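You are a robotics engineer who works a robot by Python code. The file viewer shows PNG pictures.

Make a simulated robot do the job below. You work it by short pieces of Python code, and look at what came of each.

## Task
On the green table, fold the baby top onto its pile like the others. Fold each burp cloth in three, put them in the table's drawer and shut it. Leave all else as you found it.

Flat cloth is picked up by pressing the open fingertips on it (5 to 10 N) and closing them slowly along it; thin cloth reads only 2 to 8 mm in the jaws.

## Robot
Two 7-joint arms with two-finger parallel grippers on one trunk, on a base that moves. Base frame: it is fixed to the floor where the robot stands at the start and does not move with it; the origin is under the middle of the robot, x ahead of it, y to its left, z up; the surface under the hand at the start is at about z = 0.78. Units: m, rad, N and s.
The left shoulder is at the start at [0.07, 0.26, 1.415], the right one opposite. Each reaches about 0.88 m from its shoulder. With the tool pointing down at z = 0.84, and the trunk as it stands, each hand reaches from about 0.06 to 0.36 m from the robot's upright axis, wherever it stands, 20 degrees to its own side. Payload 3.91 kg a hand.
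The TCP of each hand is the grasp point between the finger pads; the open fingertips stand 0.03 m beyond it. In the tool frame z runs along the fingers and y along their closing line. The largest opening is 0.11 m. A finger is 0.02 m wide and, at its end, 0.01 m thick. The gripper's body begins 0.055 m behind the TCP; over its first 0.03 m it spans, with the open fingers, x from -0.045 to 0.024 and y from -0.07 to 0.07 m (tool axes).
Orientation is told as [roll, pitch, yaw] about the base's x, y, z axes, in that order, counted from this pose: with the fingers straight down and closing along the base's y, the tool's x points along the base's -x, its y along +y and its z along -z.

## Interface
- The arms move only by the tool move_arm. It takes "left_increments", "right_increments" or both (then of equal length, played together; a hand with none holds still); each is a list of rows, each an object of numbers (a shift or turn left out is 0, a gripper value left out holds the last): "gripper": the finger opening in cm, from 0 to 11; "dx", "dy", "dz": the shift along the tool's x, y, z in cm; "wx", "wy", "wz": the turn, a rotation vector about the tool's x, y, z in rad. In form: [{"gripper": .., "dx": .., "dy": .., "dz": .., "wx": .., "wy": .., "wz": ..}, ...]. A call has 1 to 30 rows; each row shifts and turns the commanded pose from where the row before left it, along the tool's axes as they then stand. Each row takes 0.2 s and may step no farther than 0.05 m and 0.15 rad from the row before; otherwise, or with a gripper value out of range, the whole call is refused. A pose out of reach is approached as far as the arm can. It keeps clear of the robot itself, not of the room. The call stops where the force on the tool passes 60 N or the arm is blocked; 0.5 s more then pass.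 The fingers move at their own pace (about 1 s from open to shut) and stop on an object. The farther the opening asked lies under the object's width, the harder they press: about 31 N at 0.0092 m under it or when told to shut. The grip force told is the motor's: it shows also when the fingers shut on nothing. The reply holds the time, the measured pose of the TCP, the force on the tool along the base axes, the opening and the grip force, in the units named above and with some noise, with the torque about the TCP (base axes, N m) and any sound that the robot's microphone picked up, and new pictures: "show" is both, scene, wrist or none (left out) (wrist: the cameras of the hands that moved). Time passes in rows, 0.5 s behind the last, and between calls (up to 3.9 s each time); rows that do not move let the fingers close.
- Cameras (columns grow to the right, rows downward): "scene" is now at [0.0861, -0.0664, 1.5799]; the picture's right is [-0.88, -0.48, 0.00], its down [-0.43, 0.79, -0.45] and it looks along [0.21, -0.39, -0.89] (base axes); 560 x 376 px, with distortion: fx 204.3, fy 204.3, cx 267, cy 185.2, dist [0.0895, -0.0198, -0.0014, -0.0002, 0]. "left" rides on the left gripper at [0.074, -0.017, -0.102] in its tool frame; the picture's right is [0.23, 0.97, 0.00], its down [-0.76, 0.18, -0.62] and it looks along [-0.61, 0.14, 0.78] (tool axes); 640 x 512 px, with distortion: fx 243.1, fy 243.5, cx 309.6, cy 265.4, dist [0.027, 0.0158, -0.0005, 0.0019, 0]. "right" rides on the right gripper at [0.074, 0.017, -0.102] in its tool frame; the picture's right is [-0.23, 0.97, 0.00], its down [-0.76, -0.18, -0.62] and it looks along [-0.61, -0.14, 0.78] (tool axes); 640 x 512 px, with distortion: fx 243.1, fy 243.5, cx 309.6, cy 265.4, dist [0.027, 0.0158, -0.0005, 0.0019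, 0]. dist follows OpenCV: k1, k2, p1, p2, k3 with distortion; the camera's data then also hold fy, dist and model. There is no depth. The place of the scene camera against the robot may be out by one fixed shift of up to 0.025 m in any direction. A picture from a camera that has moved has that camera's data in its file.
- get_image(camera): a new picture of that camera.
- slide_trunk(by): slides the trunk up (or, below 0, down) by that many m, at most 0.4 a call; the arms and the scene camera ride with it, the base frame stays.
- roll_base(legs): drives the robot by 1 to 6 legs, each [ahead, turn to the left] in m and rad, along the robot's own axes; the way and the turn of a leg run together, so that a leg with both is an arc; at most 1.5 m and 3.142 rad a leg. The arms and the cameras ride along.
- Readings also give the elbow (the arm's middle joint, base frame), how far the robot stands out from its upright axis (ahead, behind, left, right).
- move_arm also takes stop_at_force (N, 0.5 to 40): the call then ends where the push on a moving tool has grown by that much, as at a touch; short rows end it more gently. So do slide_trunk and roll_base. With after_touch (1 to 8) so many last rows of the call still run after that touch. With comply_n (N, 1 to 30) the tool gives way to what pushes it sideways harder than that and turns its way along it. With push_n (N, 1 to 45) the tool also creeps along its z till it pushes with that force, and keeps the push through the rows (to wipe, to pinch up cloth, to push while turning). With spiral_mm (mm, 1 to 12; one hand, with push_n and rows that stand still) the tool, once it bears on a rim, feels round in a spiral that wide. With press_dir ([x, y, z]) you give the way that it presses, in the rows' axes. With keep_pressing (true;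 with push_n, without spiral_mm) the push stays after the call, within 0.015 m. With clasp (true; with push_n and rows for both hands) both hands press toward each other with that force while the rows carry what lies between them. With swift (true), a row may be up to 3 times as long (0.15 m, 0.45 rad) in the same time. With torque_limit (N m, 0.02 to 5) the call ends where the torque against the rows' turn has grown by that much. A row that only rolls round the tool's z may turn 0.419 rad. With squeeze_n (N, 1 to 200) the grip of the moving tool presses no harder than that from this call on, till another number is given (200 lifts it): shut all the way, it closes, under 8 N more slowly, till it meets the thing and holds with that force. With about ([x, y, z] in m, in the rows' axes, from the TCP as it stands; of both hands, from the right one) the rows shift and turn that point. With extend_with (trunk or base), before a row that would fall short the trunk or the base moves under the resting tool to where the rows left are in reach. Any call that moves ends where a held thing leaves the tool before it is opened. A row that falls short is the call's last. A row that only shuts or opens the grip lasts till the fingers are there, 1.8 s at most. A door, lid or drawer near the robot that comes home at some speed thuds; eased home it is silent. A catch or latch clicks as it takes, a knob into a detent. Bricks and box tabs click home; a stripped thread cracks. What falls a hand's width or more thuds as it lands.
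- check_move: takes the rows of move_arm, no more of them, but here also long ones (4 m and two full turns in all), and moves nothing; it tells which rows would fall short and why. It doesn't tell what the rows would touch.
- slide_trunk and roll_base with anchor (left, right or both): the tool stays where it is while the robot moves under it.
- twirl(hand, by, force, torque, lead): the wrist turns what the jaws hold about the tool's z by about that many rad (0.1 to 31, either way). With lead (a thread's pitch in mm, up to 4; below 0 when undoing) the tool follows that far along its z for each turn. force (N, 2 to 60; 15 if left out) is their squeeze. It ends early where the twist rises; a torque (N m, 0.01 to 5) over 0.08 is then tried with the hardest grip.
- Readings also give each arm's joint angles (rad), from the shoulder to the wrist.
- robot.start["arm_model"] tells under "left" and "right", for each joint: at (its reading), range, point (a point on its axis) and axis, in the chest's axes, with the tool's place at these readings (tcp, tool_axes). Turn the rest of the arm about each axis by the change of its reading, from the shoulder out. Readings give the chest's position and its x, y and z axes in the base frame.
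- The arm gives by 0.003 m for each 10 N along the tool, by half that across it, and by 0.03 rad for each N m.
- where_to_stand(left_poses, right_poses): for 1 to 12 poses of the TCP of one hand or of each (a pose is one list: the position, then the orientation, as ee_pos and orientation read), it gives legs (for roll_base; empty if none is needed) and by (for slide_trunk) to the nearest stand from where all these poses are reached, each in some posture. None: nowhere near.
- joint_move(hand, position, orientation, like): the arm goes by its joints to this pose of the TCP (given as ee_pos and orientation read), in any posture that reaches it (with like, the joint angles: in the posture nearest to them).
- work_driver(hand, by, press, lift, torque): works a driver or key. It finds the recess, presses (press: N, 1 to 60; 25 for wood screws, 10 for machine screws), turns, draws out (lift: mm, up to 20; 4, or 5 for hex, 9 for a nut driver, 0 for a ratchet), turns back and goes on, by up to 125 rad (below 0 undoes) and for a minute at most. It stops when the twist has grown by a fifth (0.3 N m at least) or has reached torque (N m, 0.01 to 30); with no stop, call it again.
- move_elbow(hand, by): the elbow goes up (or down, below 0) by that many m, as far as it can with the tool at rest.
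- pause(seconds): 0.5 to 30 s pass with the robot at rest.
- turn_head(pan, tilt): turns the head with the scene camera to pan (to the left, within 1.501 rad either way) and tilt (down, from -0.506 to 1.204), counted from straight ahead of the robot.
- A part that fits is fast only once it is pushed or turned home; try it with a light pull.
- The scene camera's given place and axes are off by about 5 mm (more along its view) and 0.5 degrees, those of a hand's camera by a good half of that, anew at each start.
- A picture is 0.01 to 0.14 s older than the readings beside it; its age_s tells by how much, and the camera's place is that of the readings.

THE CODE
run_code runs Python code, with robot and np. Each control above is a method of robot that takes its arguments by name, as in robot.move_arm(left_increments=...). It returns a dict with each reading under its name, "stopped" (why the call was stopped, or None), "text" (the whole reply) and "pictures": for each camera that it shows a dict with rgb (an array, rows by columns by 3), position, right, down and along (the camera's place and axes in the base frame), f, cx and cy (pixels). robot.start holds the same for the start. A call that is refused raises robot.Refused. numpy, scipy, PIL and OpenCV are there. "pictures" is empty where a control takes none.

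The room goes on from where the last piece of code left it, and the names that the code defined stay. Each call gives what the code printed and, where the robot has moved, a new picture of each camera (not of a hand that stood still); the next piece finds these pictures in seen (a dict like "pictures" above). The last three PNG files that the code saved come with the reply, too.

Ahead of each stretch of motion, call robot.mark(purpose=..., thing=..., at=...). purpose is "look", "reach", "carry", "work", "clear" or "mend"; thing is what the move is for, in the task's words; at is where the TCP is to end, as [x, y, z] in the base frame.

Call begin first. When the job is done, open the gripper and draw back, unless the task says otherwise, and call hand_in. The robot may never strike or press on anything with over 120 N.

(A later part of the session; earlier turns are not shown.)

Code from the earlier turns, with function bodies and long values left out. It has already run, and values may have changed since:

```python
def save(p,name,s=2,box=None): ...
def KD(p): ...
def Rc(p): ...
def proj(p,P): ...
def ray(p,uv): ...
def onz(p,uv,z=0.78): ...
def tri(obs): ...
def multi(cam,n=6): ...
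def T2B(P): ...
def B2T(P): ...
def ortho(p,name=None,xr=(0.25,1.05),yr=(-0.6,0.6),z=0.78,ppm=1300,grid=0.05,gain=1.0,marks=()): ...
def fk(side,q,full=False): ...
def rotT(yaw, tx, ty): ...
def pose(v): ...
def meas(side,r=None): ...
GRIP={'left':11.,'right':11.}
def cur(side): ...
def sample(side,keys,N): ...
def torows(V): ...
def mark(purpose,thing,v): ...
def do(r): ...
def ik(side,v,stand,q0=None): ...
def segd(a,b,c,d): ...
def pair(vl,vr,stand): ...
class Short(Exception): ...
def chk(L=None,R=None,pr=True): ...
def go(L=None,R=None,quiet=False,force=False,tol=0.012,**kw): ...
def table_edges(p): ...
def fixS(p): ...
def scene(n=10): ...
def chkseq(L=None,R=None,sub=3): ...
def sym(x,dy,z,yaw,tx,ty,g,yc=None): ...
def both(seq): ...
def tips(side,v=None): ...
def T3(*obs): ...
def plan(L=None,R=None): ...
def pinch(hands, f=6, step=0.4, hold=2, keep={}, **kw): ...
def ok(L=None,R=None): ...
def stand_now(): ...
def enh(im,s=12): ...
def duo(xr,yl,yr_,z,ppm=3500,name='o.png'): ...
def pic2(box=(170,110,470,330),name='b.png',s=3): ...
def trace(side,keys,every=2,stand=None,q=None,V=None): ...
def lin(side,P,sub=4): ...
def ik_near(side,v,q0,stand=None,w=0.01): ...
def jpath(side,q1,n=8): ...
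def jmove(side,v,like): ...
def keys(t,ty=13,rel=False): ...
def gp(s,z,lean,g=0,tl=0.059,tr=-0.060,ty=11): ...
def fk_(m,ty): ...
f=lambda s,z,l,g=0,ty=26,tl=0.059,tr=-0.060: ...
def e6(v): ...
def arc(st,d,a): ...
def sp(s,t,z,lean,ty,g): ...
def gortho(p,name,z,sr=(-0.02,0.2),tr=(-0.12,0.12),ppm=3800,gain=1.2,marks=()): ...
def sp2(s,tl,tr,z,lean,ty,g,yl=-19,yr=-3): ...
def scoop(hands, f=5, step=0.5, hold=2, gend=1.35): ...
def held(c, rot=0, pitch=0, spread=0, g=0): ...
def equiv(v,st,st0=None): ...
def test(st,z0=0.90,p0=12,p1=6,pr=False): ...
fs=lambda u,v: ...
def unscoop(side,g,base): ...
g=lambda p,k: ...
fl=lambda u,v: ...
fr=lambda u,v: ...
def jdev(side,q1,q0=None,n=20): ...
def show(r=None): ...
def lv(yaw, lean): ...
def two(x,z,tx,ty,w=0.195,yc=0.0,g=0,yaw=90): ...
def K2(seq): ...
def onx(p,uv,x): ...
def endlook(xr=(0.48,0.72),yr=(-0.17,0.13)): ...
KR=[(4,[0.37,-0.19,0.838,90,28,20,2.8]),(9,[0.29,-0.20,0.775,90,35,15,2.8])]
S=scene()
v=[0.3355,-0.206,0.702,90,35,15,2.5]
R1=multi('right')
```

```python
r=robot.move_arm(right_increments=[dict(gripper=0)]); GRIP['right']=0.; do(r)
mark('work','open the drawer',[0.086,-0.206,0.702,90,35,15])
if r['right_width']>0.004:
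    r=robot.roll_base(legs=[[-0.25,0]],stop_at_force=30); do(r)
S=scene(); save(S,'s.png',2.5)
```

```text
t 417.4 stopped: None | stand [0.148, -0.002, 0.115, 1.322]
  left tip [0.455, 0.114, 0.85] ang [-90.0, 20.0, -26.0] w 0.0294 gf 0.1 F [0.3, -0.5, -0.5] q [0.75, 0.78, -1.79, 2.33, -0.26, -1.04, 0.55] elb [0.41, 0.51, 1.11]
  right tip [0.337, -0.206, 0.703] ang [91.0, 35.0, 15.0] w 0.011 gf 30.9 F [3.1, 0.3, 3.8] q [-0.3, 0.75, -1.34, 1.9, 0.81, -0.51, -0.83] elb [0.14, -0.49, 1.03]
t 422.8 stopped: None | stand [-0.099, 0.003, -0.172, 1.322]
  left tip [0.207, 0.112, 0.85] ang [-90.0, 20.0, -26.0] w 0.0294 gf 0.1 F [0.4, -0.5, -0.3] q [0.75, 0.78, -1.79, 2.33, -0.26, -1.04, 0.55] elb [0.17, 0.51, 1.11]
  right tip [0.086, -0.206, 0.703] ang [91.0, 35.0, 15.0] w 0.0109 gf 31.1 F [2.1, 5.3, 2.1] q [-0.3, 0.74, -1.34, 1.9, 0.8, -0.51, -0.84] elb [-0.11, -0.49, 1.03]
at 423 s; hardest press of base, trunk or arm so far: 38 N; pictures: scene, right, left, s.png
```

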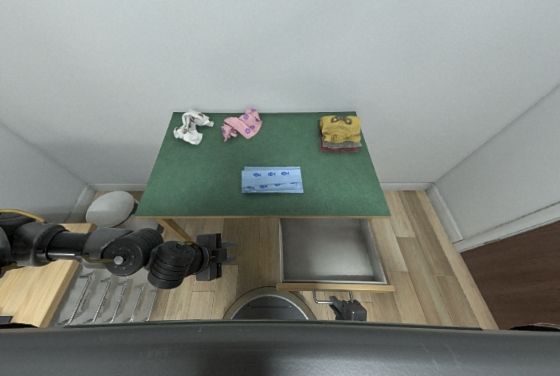

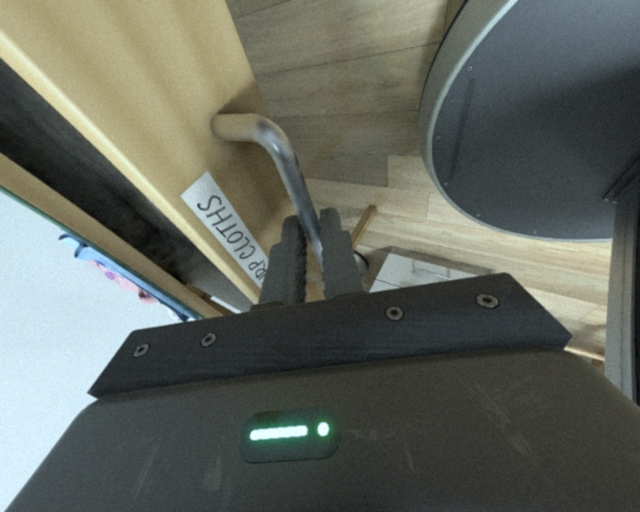

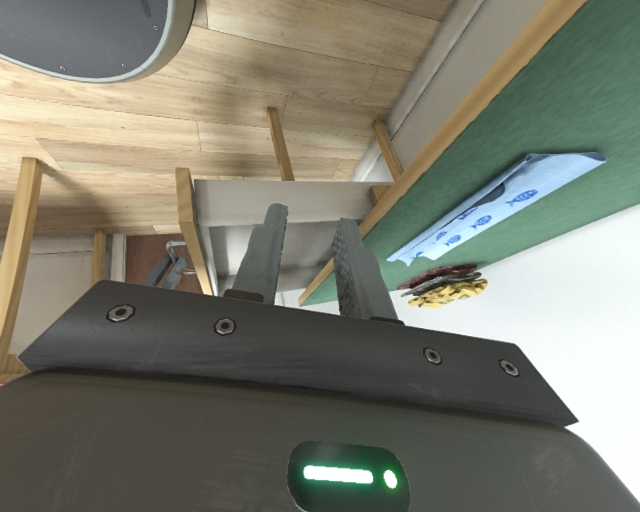

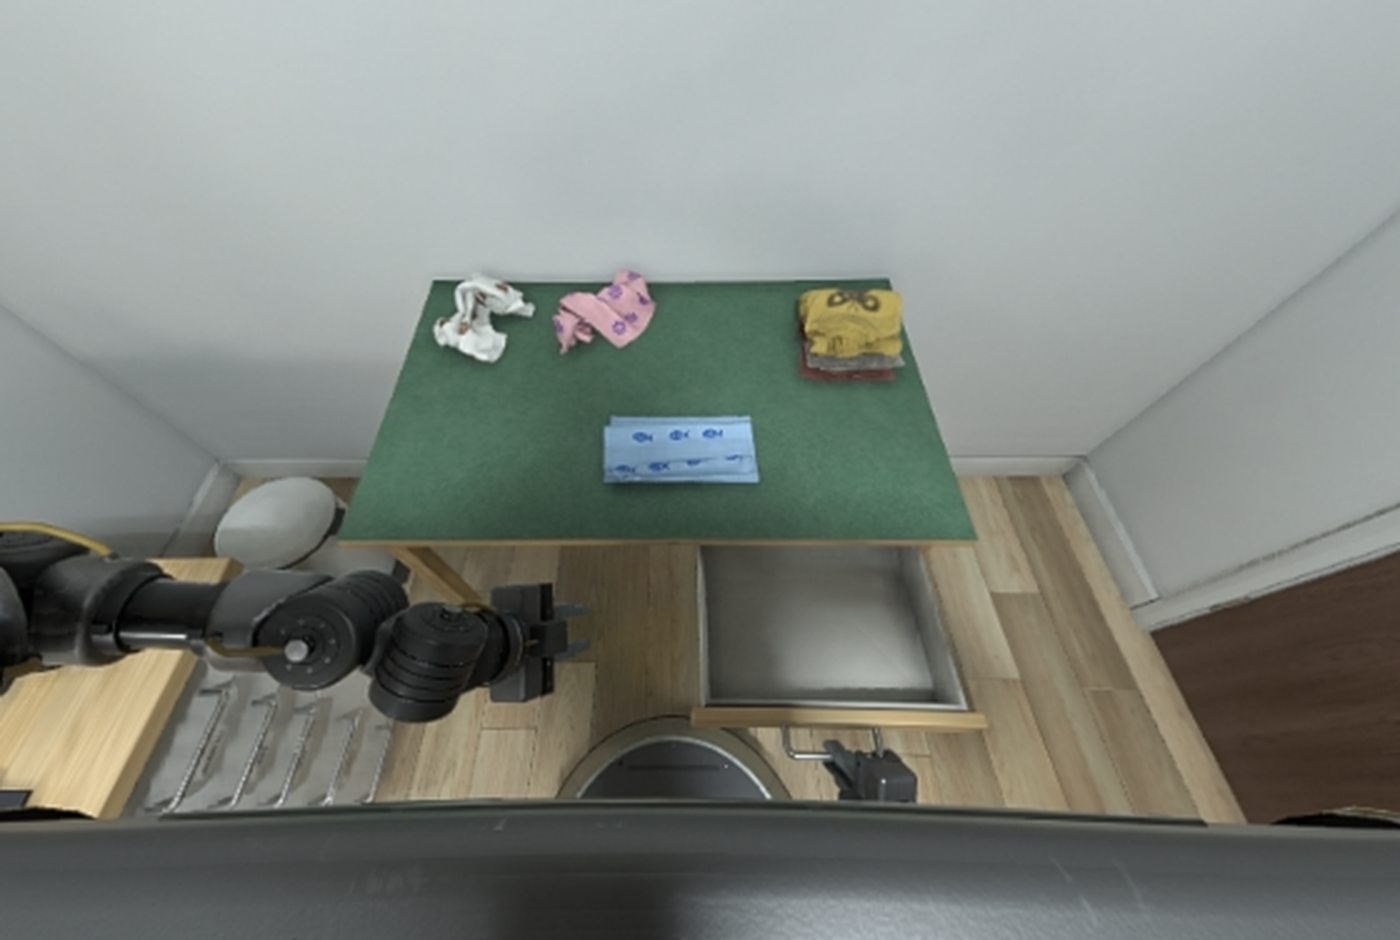

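```python
save(S,'s.png',9,box=(265,205,405,310))
L1=multi('left'); save(L1,'l.png',5,box=(160,150,420,320))
ortho(S,'o.png',xr=(0.04,0.65),yr=(-0.5,0.2),z=0.745,ppm=1800,grid=0.02)
```

```text
at 423 s; hardest press of base, trunk or arm so far: 38 N; pictures: s.png, l.png, o.png
```

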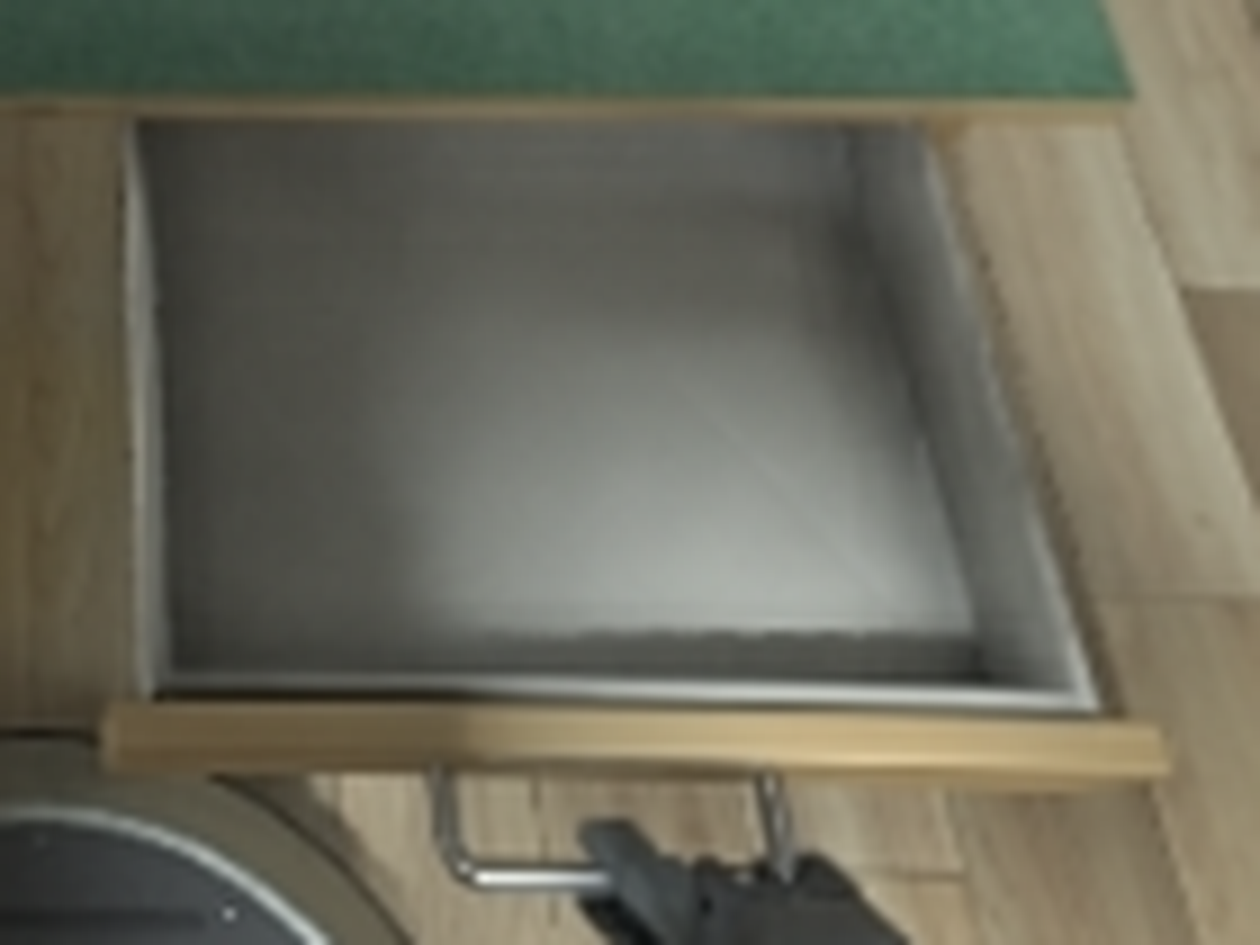

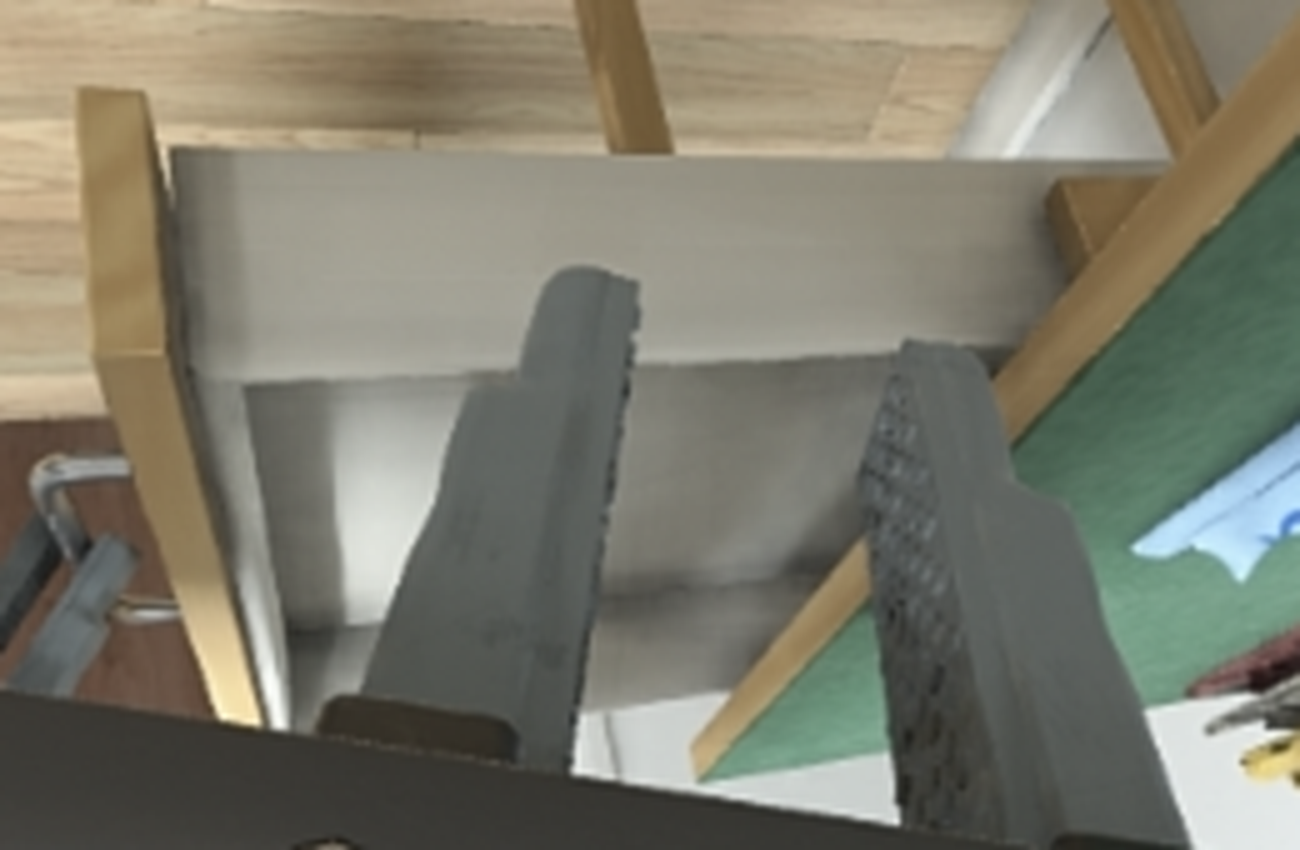

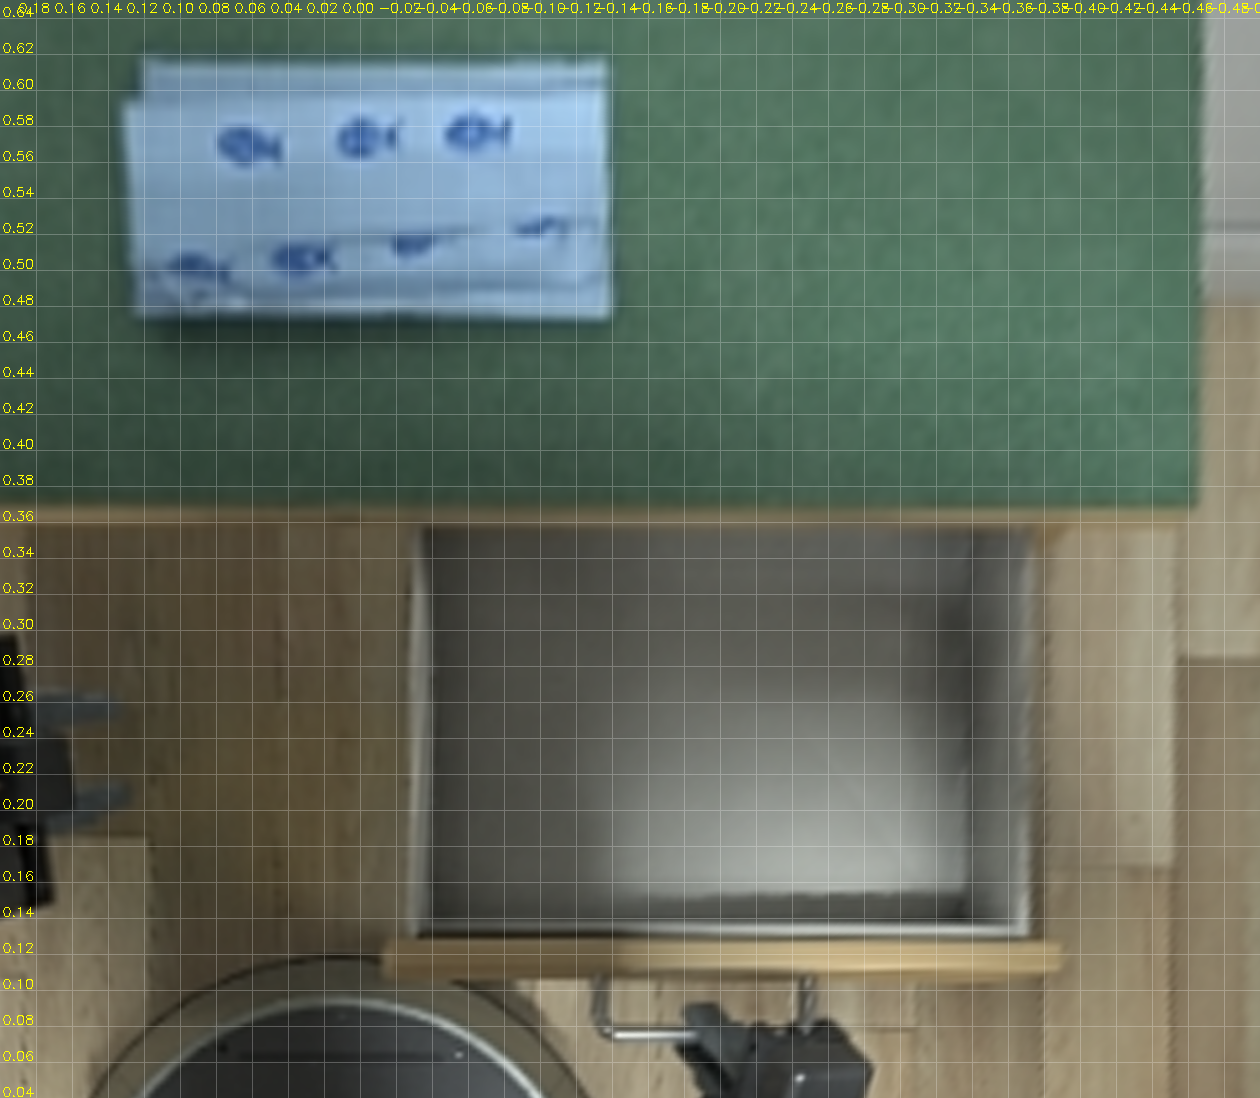

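```python
sp=lambda u,v:(265+u/9-0.45,205+v/9-0.45); lp=lambda u,v:(160+u/5-0.4,150+v/5-0.4)
print('floor right near corner',T3((S,sp(982,672)),(L1,lp(288,632))))
print('rim left near inner',T3((S,sp(172,676)),(L1,lp(245,386))))
print('front top left',T3((S,sp(105,745)),(L1,lp(95,357))))
for z in (0.735,0.74,0.745): print(z,B2T(onz(S,np.array([sp(172,676),sp(1075,690),sp(915,125),sp(140,125)]),z)).round(3).tolist())
for z in (0.66,0.67,0.68): print(z,B2T(onz(S,np.array([sp(982,672),sp(850,125)]),z)).round(3).tolist(),B2T(onz(L1,np.array([lp(288,632),lp(800,575)]),z)).round(3).tolist())
print(B2T(onz(S,np.array([[242.3,193],[303.4,192.8],[300,166.5],[244.5,166.5]]),0.783)).round(3))
```

```text
floor right near corner (array([ 0.145, -0.358,  0.691]), [[0.2, 1.5], [2.0, 0.2]])
rim left near inner (array([ 0.14 , -0.039,  0.75 ]), [[0.1, -1.2], [-3.1, -0.4]])
front top left (array([ 0.114, -0.013,  0.758]), [[0.1, -0.4], [-1.1, -0.2]])
0.735 [[0.138, -0.04, 0.735], [0.138, -0.37, 0.735], [0.36, -0.375, 0.735], [0.359, -0.037, 0.735]]
0.74 [[0.138, -0.039, 0.74], [0.137, -0.367, 0.74], [0.357, -0.372, 0.74], [0.357, -0.037, 0.74]]
0.745 [[0.137, -0.039, 0.745], [0.137, -0.365, 0.745], [0.355, -0.37, 0.745], [0.354, -0.036, 0.745]]
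0.66 [[0.155, -0.373, 0.66], [0.392, -0.383, 0.66]] [[0.139, -0.434, 0.66], [0.447, -0.435, 0.66]]
0.67 [[0.153, -0.369, 0.67], [0.388, -0.379, 0.67]] [[0.14, -0.409, 0.67], [0.435, -0.41, 0.67]]
0.68 [[0.152, -0.364, 0.68], [0.383, -0.374, 0.68]] [[0.14, -0.383, 0.68], [0.424, -0.384, 0.68]]
[[ 0.449  0.115  0.783]
 [ 0.449 -0.132  0.783]
 [ 0.583 -0.131  0.783]
 [ 0.584  0.113  0.783]]
at 423 s; hardest press of base, trunk or arm so far: 38 N; pictures: none, as the robot has not moved
```

```python
c=cur('right')
KR=[(2,[*c[:6],2.6]),(5,[0.056,-0.216,0.752,90,35,15,2.8]),(8,[0.09,-0.20,0.825,90,28,16,3.3]),(14,[0.30,-0.14,0.86,90,10,18,3.5]),(19,[0.457,-0.103,0.825,90,0,18,3.5])]
KL=[(8,cur('left')),(19,[0.457,0.087,0.825,-90,0,-18,3.5])]
chk(KL,KR)
seq=[(22,two(0.457,0.785,0,18,0.19,-0.008)),(28,two(0.50,0.94,5,18,0.19,-0.008)),(36,two(0.30,0.93,10,18,0.19,-0.2)),(40,two(0.30,0.81,15,18,0.19,-0.2)),(46,two(0.19,0.70,20,18,0.19,-0.2))]
A,B=K2(seq)
trace('left',KL+A,every=3); print(); trace('right',KR+B,every=3)
```

```text
CHECK: every row is in reach
needs 49 rows
0 [0.21, 0.11, 0.85] [-90.0, 20.0, -26.0] [0.76, 0.78, -1.79, 2.33, -0.27, -1.05, 0.56] elb [0.17, 0.51, 1.11] err 0.000
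3 [0.21, 0.11, 0.85] [-90.0, 20.0, -26.0] [0.76, 0.78, -1.79, 2.33, -0.27, -1.05, 0.56] elb [0.17, 0.51, 1.11] err 0.000
6 [0.21, 0.11, 0.85] [-90.0, 20.0, -26.0] [0.76, 0.78, -1.79, 2.33, -0.27, -1.05, 0.56] elb [0.17, 0.51, 1.11] err 0.000
9 [0.21, 0.11, 0.85] [-90.0, 20.0, -26.0] [0.77, 0.77, -1.79, 2.33, -0.28, -1.04, 0.57] elb [0.17, 0.51, 1.11] err 0.000
12 [0.26, 0.11, 0.85] [-90.0, 16.0, -24.0] [1.01, 0.67, -1.83, 2.2, -0.63, -0.85, 1.0] elb [0.24, 0.47, 1.15] err 0.000
15 [0.35, 0.1, 0.84] [-90.0, 8.0, -21.0] [1.17, 0.54, -1.78, 1.87, -0.82, -0.45, 1.1] elb [0.28, 0.43, 1.18] err 0.000
18 [0.43, 0.09, 0.83] [-90.0, 2.0, -19.0] [1.25, 0.38, -1.77, 1.44, -0.91, -0.11, 0.99] elb [0.31, 0.37, 1.2] err 0.000
21 [0.46, 0.09, 0.82] [-90.0, 0.0, -18.0] [1.24, 0.3, -1.79, 1.23, -0.92, -0.0, 0.91] elb [0.32, 0.34, 1.2] err 0.000
24 [0.46, 0.09, 0.79] [-90.0, 0.0, -18.0] [1.2, 0.26, -1.82, 1.14, -0.87, 0.01, 0.86] elb [0.32, 0.33, 1.18] err 0.000
27 [0.48, 0.09, 0.88] [-90.0, 2.0, -18.0] [1.34, 0.32, -1.76, 1.3, -0.98, 0.0, 0.96] elb [0.33, 0.35, 1.23] err 0.000
30 [0.5, 0.09, 0.94] [-90.0, 5.0, -18.0] [1.44, 0.34, -1.71, 1.38, -1.05, 0.0, 1.03] elb [0.33, 0.36, 1.27] err 0.000
33 [0.44, 0.03, 0.94] [-90.0, 7.0, -18.0] [1.41, 0.29, -1.69, 1.62, -1.07, -0.19, 1.27] elb [0.34, 0.34, 1.26] err 0.000
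36 [0.34, -0.07, 0.93] [-90.0, 8.0, -18.0] [1.37, 0.05, -1.71, 1.8, -1.16, -0.41, 1.65] elb [0.34, 0.25, 1.24] err 0.000
39 [0.3, -0.11, 0.92] [-90.0, 11.0, -18.0] [1.22, -0.06, -1.6, 1.79, -1.35, -0.59, 1.73] elb [0.32, 0.21, 1.19] err 0.000
42 [0.3, -0.11, 0.83] [-90.0, 14.0, -18.0] [0.95, -0.01, -1.6, 1.61, -1.13, -0.85, 1.33] elb [0.28, 0.23, 1.1] err 0.000
45 [0.27, -0.11, 0.75] [-90.0, 17.0, -18.0] [0.76, 0.02, -1.68, 1.54, -0.77, -1.0, 0.99] elb [0.23, 0.24, 1.05] err 0.000
48 [0.2, -0.11, 0.7] [-90.0, 20.0, -18.0] [0.63, 0.02, -1.88, 1.53, -0.34, -1.1, 0.74] elb [0.19, 0.24, 1.01] err 0.000

needs 49 rows
0 [0.09, -0.21, 0.7] [91.0, 35.0, 15.0] [-0.3, 0.75, -1.34, 1.9, 0.8, -0.51, -0.84] elb [-0.11, -0.49, 1.04] err 0.000
3 [0.08, -0.21, 0.71] [91.0, 35.0, 15.0] [-0.32, 0.76, -1.35, 1.93, 0.82, -0.51, -0.85] elb [-0.12, -0.5, 1.04] err 0.000
6 [0.06, -0.21, 0.77] [90.0, 34.0, 15.0] [-0.42, 0.83, -1.35, 2.15, 0.94, -0.54, -1.01] elb [-0.14, -0.52, 1.07] err 0.000
9 [0.1, -0.2, 0.83] [90.0, 27.0, 16.0] [-0.31, 0.84, -1.3, 2.44, 0.94, -0.94, -1.14] elb [-0.11, -0.52, 1.06] err 0.000
12 [0.19, -0.17, 0.85] [90.0, 18.0, 17.0] [1.27, 0.63, -2.51, 2.4, 0.0, -1.11, 0.79] elb [0.26, -0.47, 1.2] err 0.000
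15 [0.3, -0.14, 0.86] [90.0, 10.0, 18.0] [1.6, 0.4, -2.53, 2.12, -0.32, -0.53, 1.34] elb [0.33, -0.39, 1.31] err 0.000
18 [0.41, -0.11, 0.85] [90.0, 3.0, 18.0] [1.6, 0.27, -2.47, 1.64, -0.36, 0.01, 1.34] elb [0.34, -0.34, 1.31] err 0.000
21 [0.46, -0.1, 0.82] [90.0, 0.0, 18.0] [1.51, 0.18, -2.47, 1.34, -0.36, 0.22, 1.29] elb [0.34, -0.31, 1.28] err 0.000
24 [0.46, -0.1, 0.79] [90.0, 0.0, 18.0] [1.45, 0.16, -2.48, 1.26, -0.34, 0.23, 1.27] elb [0.34, -0.3, 1.25] err 0.000
27 [0.48, -0.1, 0.88] [90.0, 2.0, 18.0] [1.64, 0.2, -2.45, 1.41, -0.4, 0.24, 1.32] elb [0.35, -0.32, 1.32] err 0.000
30 [0.5, -0.1, 0.94] [90.0, 5.0, 18.0] [1.77, 0.23, -2.42, 1.49, -0.44, 0.24, 1.36] elb [0.34, -0.33, 1.37] err 0.000
33 [0.44, -0.16, 0.94] [90.0, 7.0, 18.0] [1.83, 0.42, -2.48, 1.8, -0.41, 0.03, 1.32] elb [0.32, -0.39, 1.39] err 0.000
36 [0.34, -0.26, 0.93] [90.0, 8.0, 18.0] [1.87, 0.77, -2.57, 2.14, -0.43, -0.2, 1.11] elb [0.25, -0.51, 1.38] err 0.000
39 [0.3, -0.3, 0.92] [90.0, 11.0, 18.0] [1.83, 0.96, -2.57, 2.23, -0.45, -0.3, 0.95] elb [0.2, -0.56, 1.36] err 0.000
42 [0.3, -0.3, 0.83] [90.0, 14.0, 18.0] [1.49, 0.91, -2.54, 2.04, -0.16, -0.42, 0.73] elb [0.21, -0.55, 1.28] err 0.000
45 [0.27, -0.3, 0.75] [90.0, 17.0, 18.0] [1.22, 0.88, -2.53, 1.93, 0.11, -0.5, 0.54] elb [0.2, -0.54, 1.21] err 0.000
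48 [0.2, -0.3, 0.7] [90.0, 20.0, 18.0] [0.95, 0.86, -2.54, 1.87, 0.43, -0.56, 0.32] elb [0.17, -0.53, 1.15] err 0.000
at 423 s; hardest press of base, trunk or arm so far: 38 N; pictures: scene
```

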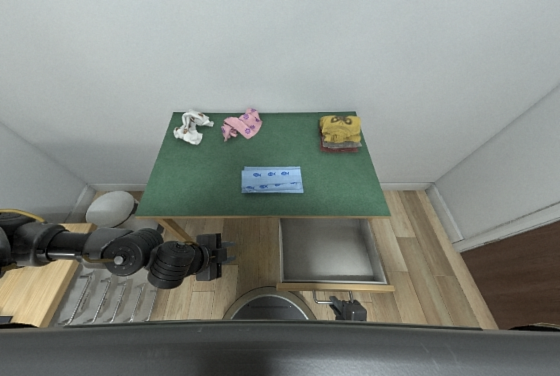

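```python
c=cur('right')
KR=[(2,[*c[:6],2.6]),(5,[0.058,-0.215,0.75,90,35,15,2.8]),(8,[0.10,-0.20,0.795,90,30,16,3.3]),(15,[0.30,-0.14,0.835,90,12,20,3.5]),(20,[0.457,-0.103,0.82,90,0,20,3.5])]
KL=[(9,cur('left')),(20,[0.457,0.087,0.82,-90,0,-20,3.5])]
mark('reach','blue burp cloth',[0.457,-0.103,0.785,90,0,20])
go(KL,KR)
L1,R1=duo((0.40,0.60),(0.0,0.16),(-0.17,-0.01),0.788)
pic2(box=(170,60,470,300))
```

```text
t 427.9 stopped: None | stand [-0.099, 0.003, -0.172, 1.321]
  left tip [0.457, 0.086, 0.82] ang [-90.0, 0.0, -20.0] w 0.0354 gf 0.1 F [0.2, -0.4, -0.2] q [1.24, 0.33, -1.79, 1.26, -0.88, 0.01, 0.9] elb [0.32, 0.35, 1.19]
  right tip [0.458, -0.103, 0.82] ang [90.0, -0.0, 20.0] w 0.0345 gf 0.0 F [-0.2, 0.4, -0.2] q [1.16, 0.36, -1.6, 1.23, -1.02, -0.06, 0.78] elb [0.3, -0.36, 1.17]
at 428 s; hardest press of base, trunk or arm so far: 38 N; pictures: scene, right, left, o.png, b.png
```

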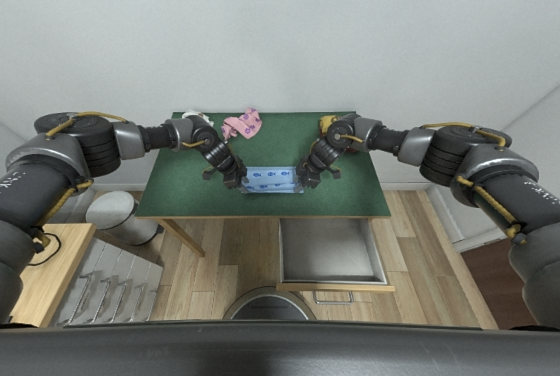

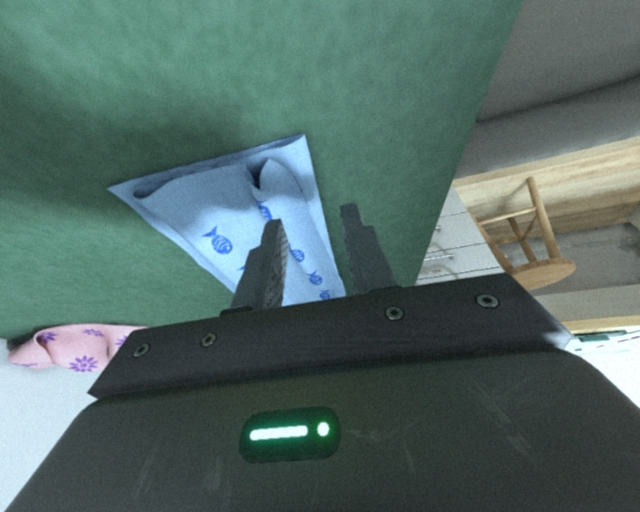

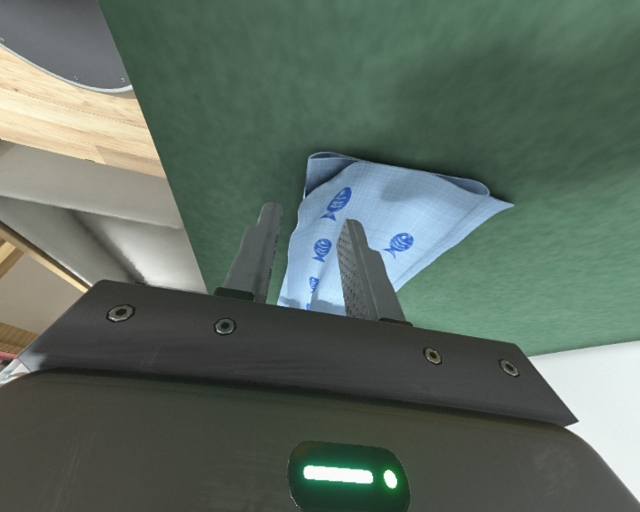

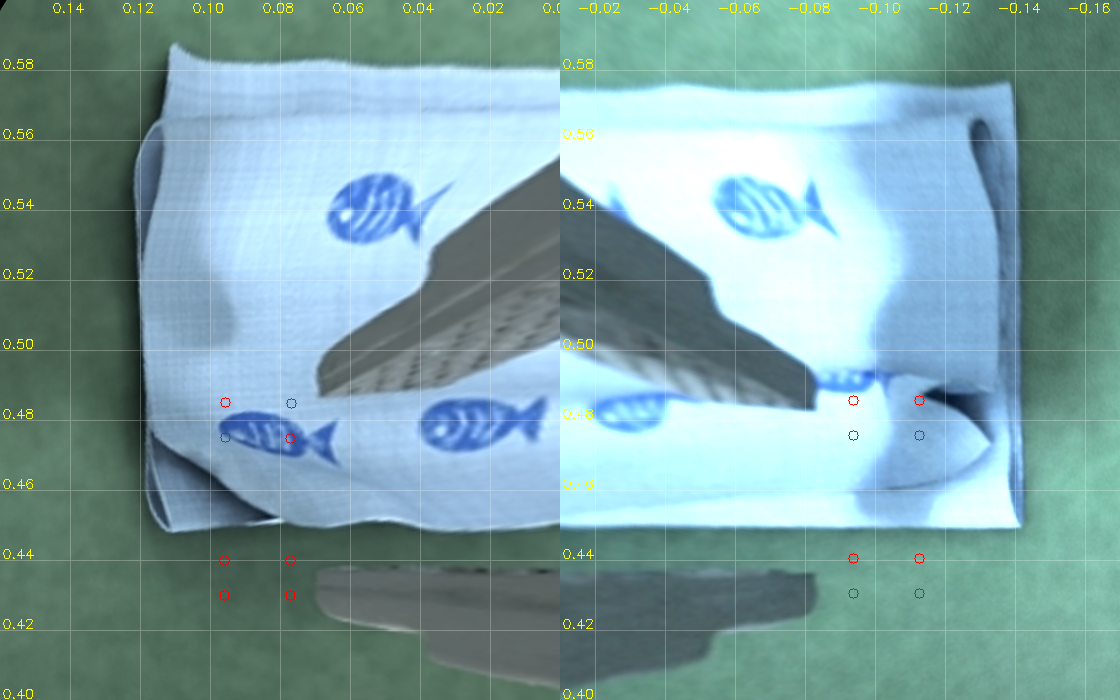

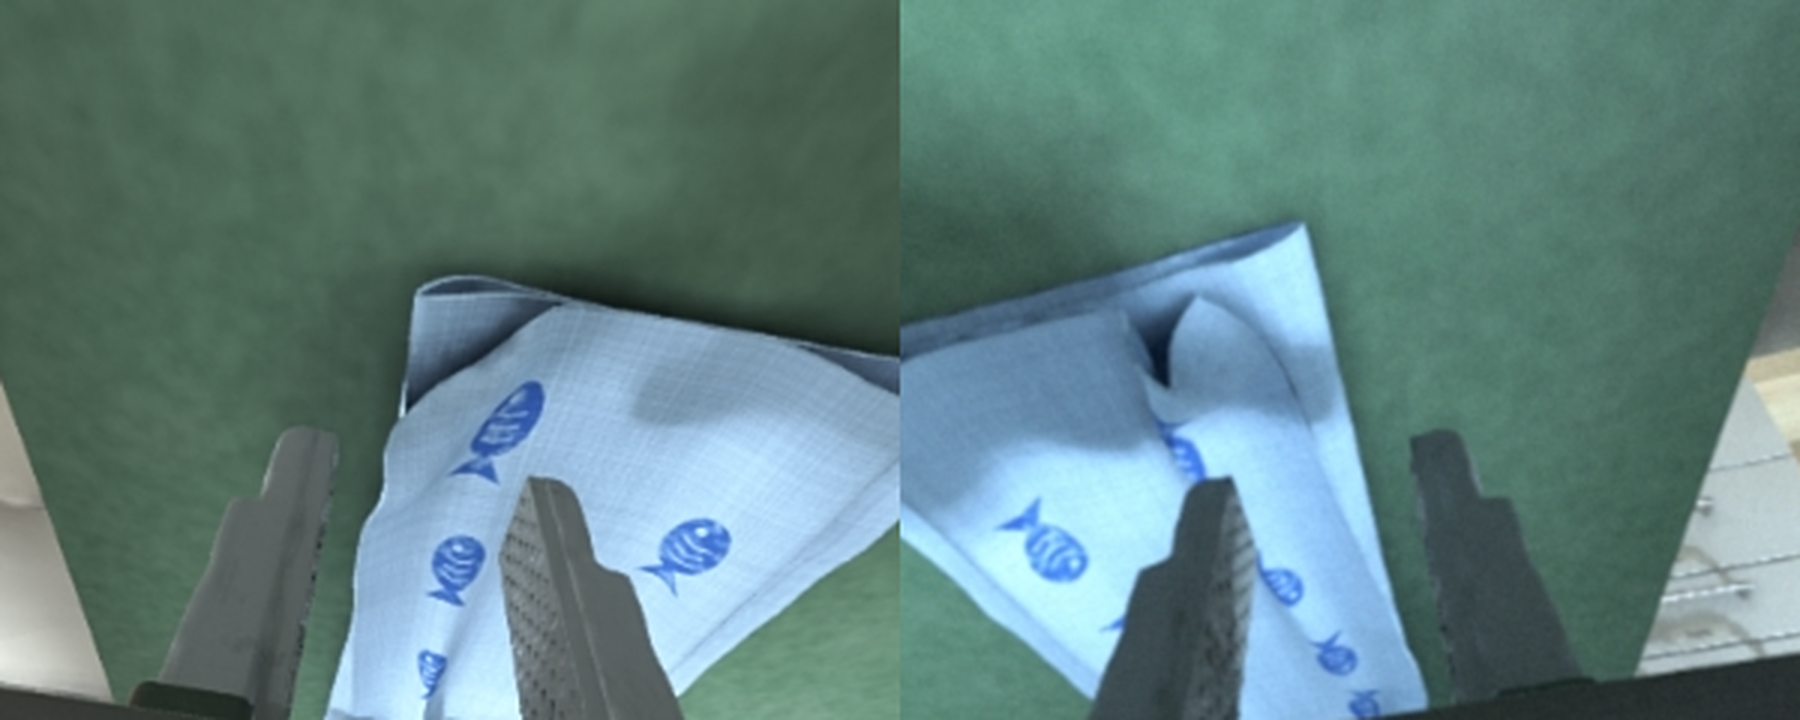

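```python
A,B=K2([(4,two(0.460,0.7855,5,18,0.186,-0.010,3.5))])
go(A,B,quiet=True)
pinch(['left','right'],f=6,step=0.5,hold=1,keep={'left':(1,0),'right':(1,0)})
pic2(box=(170,60,470,300))
```

```text
t 431.2 stopped: None | stand [-0.099, 0.003, -0.172, 1.321]
  left tip [0.474, 0.082, 0.787] ang [-90.0, 5.0, -18.0] w 0.0066 gf 9.1 F [-1.1, -0.8, 6.2] q [1.19, 0.27, -1.81, 1.15, -0.81, -0.05, 0.84] elb [0.32, 0.33, 1.17]
  right tip [0.474, -0.101, 0.786] ang [90.0, 5.0, 18.0] w 0.0027 gf 31.1 F [-1.8, 1.4, 6.1] q [1.1, 0.32, -1.62, 1.14, -0.91, -0.14, 0.71] elb [0.3, -0.35, 1.15]
at 431 s; hardest press of base, trunk or arm so far: 38 N; pictures: scene, right, left, b.png
```

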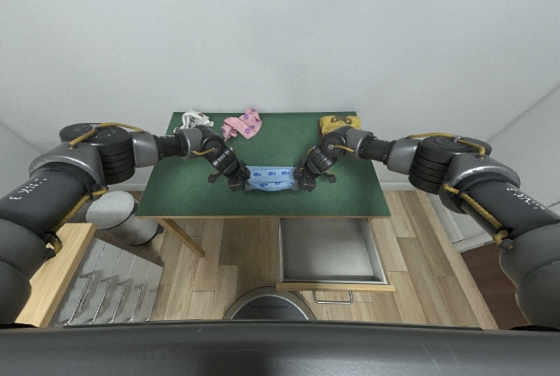

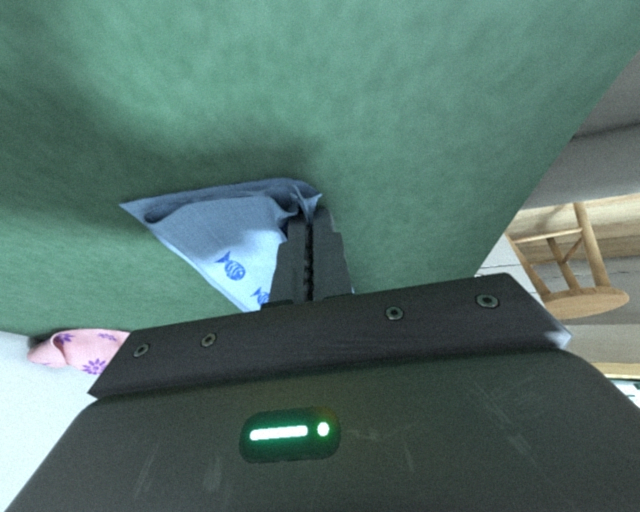

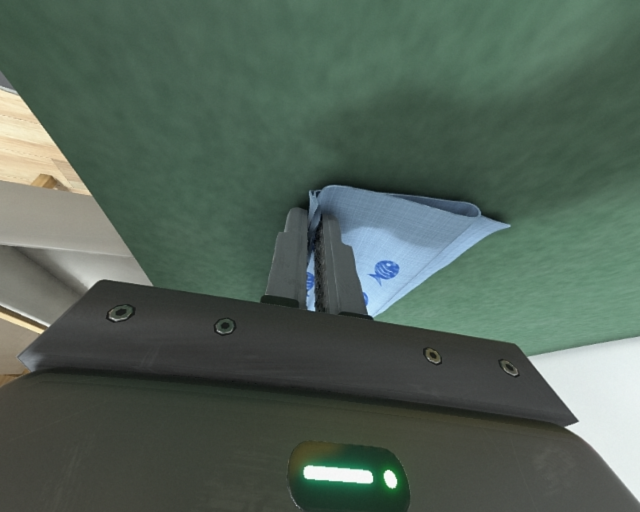

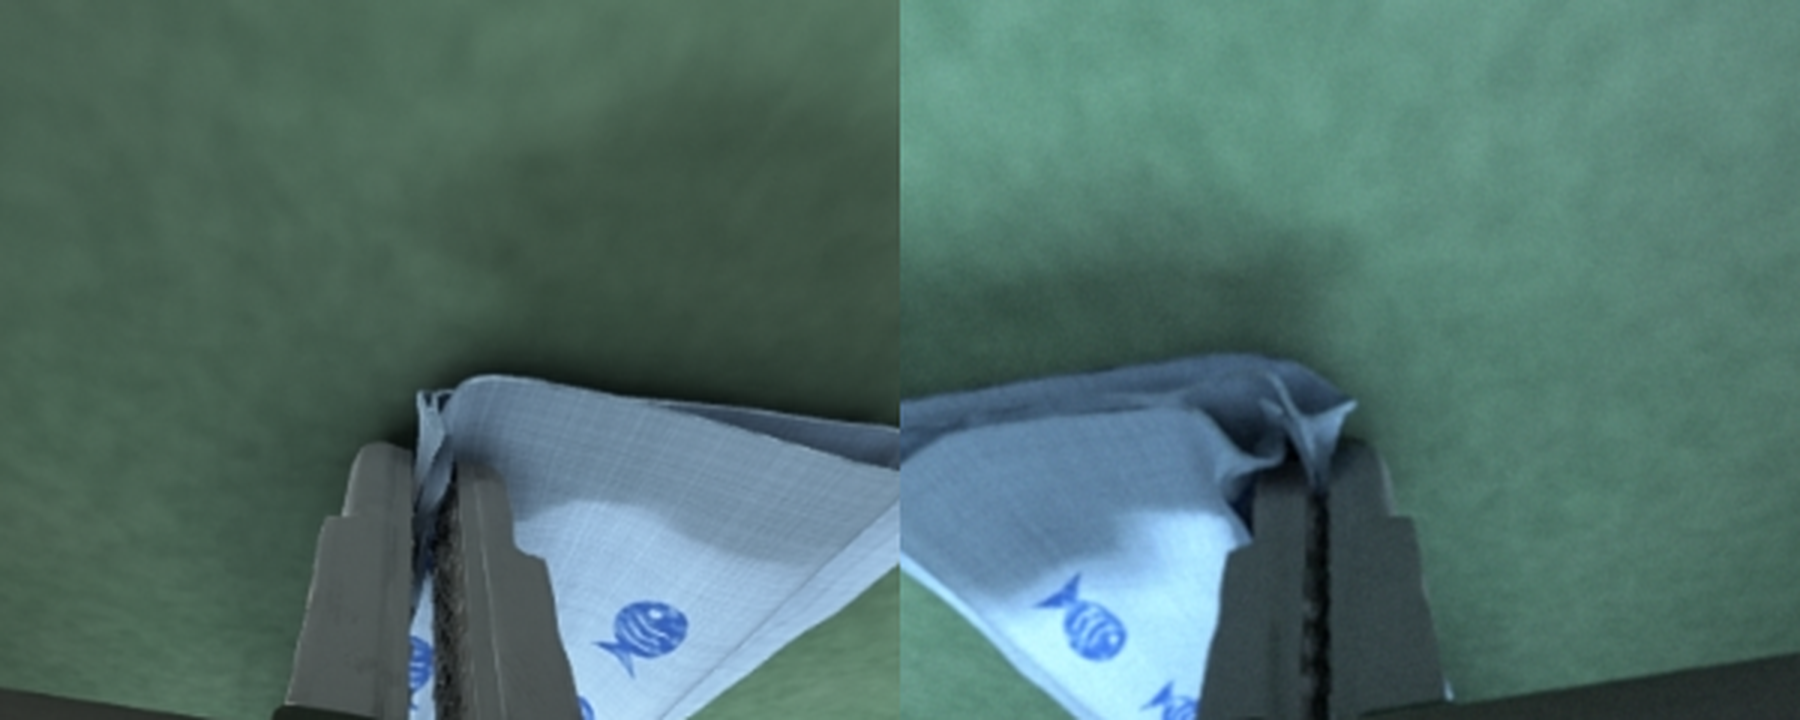

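```python
mark('carry','blue burp cloth',[0.19,-0.296,0.70,25,20,18])
cl,cr=cur('left'),cur('right')
A,B=K2([(4,two(0.48,0.83,10,18,0.187,-0.010)),(8,two(0.48,0.895,10,18,0.188,-0.02)),(12,two(0.43,0.925,10,18,0.188,-0.075))])
A=[(1,cl)]+A;B=[(1,cr)]+B
go(A,B)
pic2(box=(120,40,520,320),s=2.2); S=scene(); save(S,'s.png',6,box=(200,120,380,260))
```

```text
t 434.4 stopped: None | stand [-0.099, 0.003, -0.172, 1.322]
  left tip [0.431, 0.019, 0.922] ang [-90.0, 10.0, -18.0] w 0.0034 gf 30.7 F [0.5, -1.7, -0.2] q [1.37, 0.28, -1.7, 1.66, -1.06, -0.31, 1.29] elb [0.34, 0.33, 1.24]
  right tip [0.431, -0.168, 0.922] ang [90.0, 10.0, 18.0] w 0.0027 gf 31.2 F [0.1, 1.9, -0.3] q [1.25, 0.66, -1.52, 1.79, -1.12, -0.28, 1.02] elb [0.27, -0.47, 1.22]
at 435 s; hardest press of base, trunk or arm so far: 38 N; pictures: scene, right, left, b.png, s.png
```

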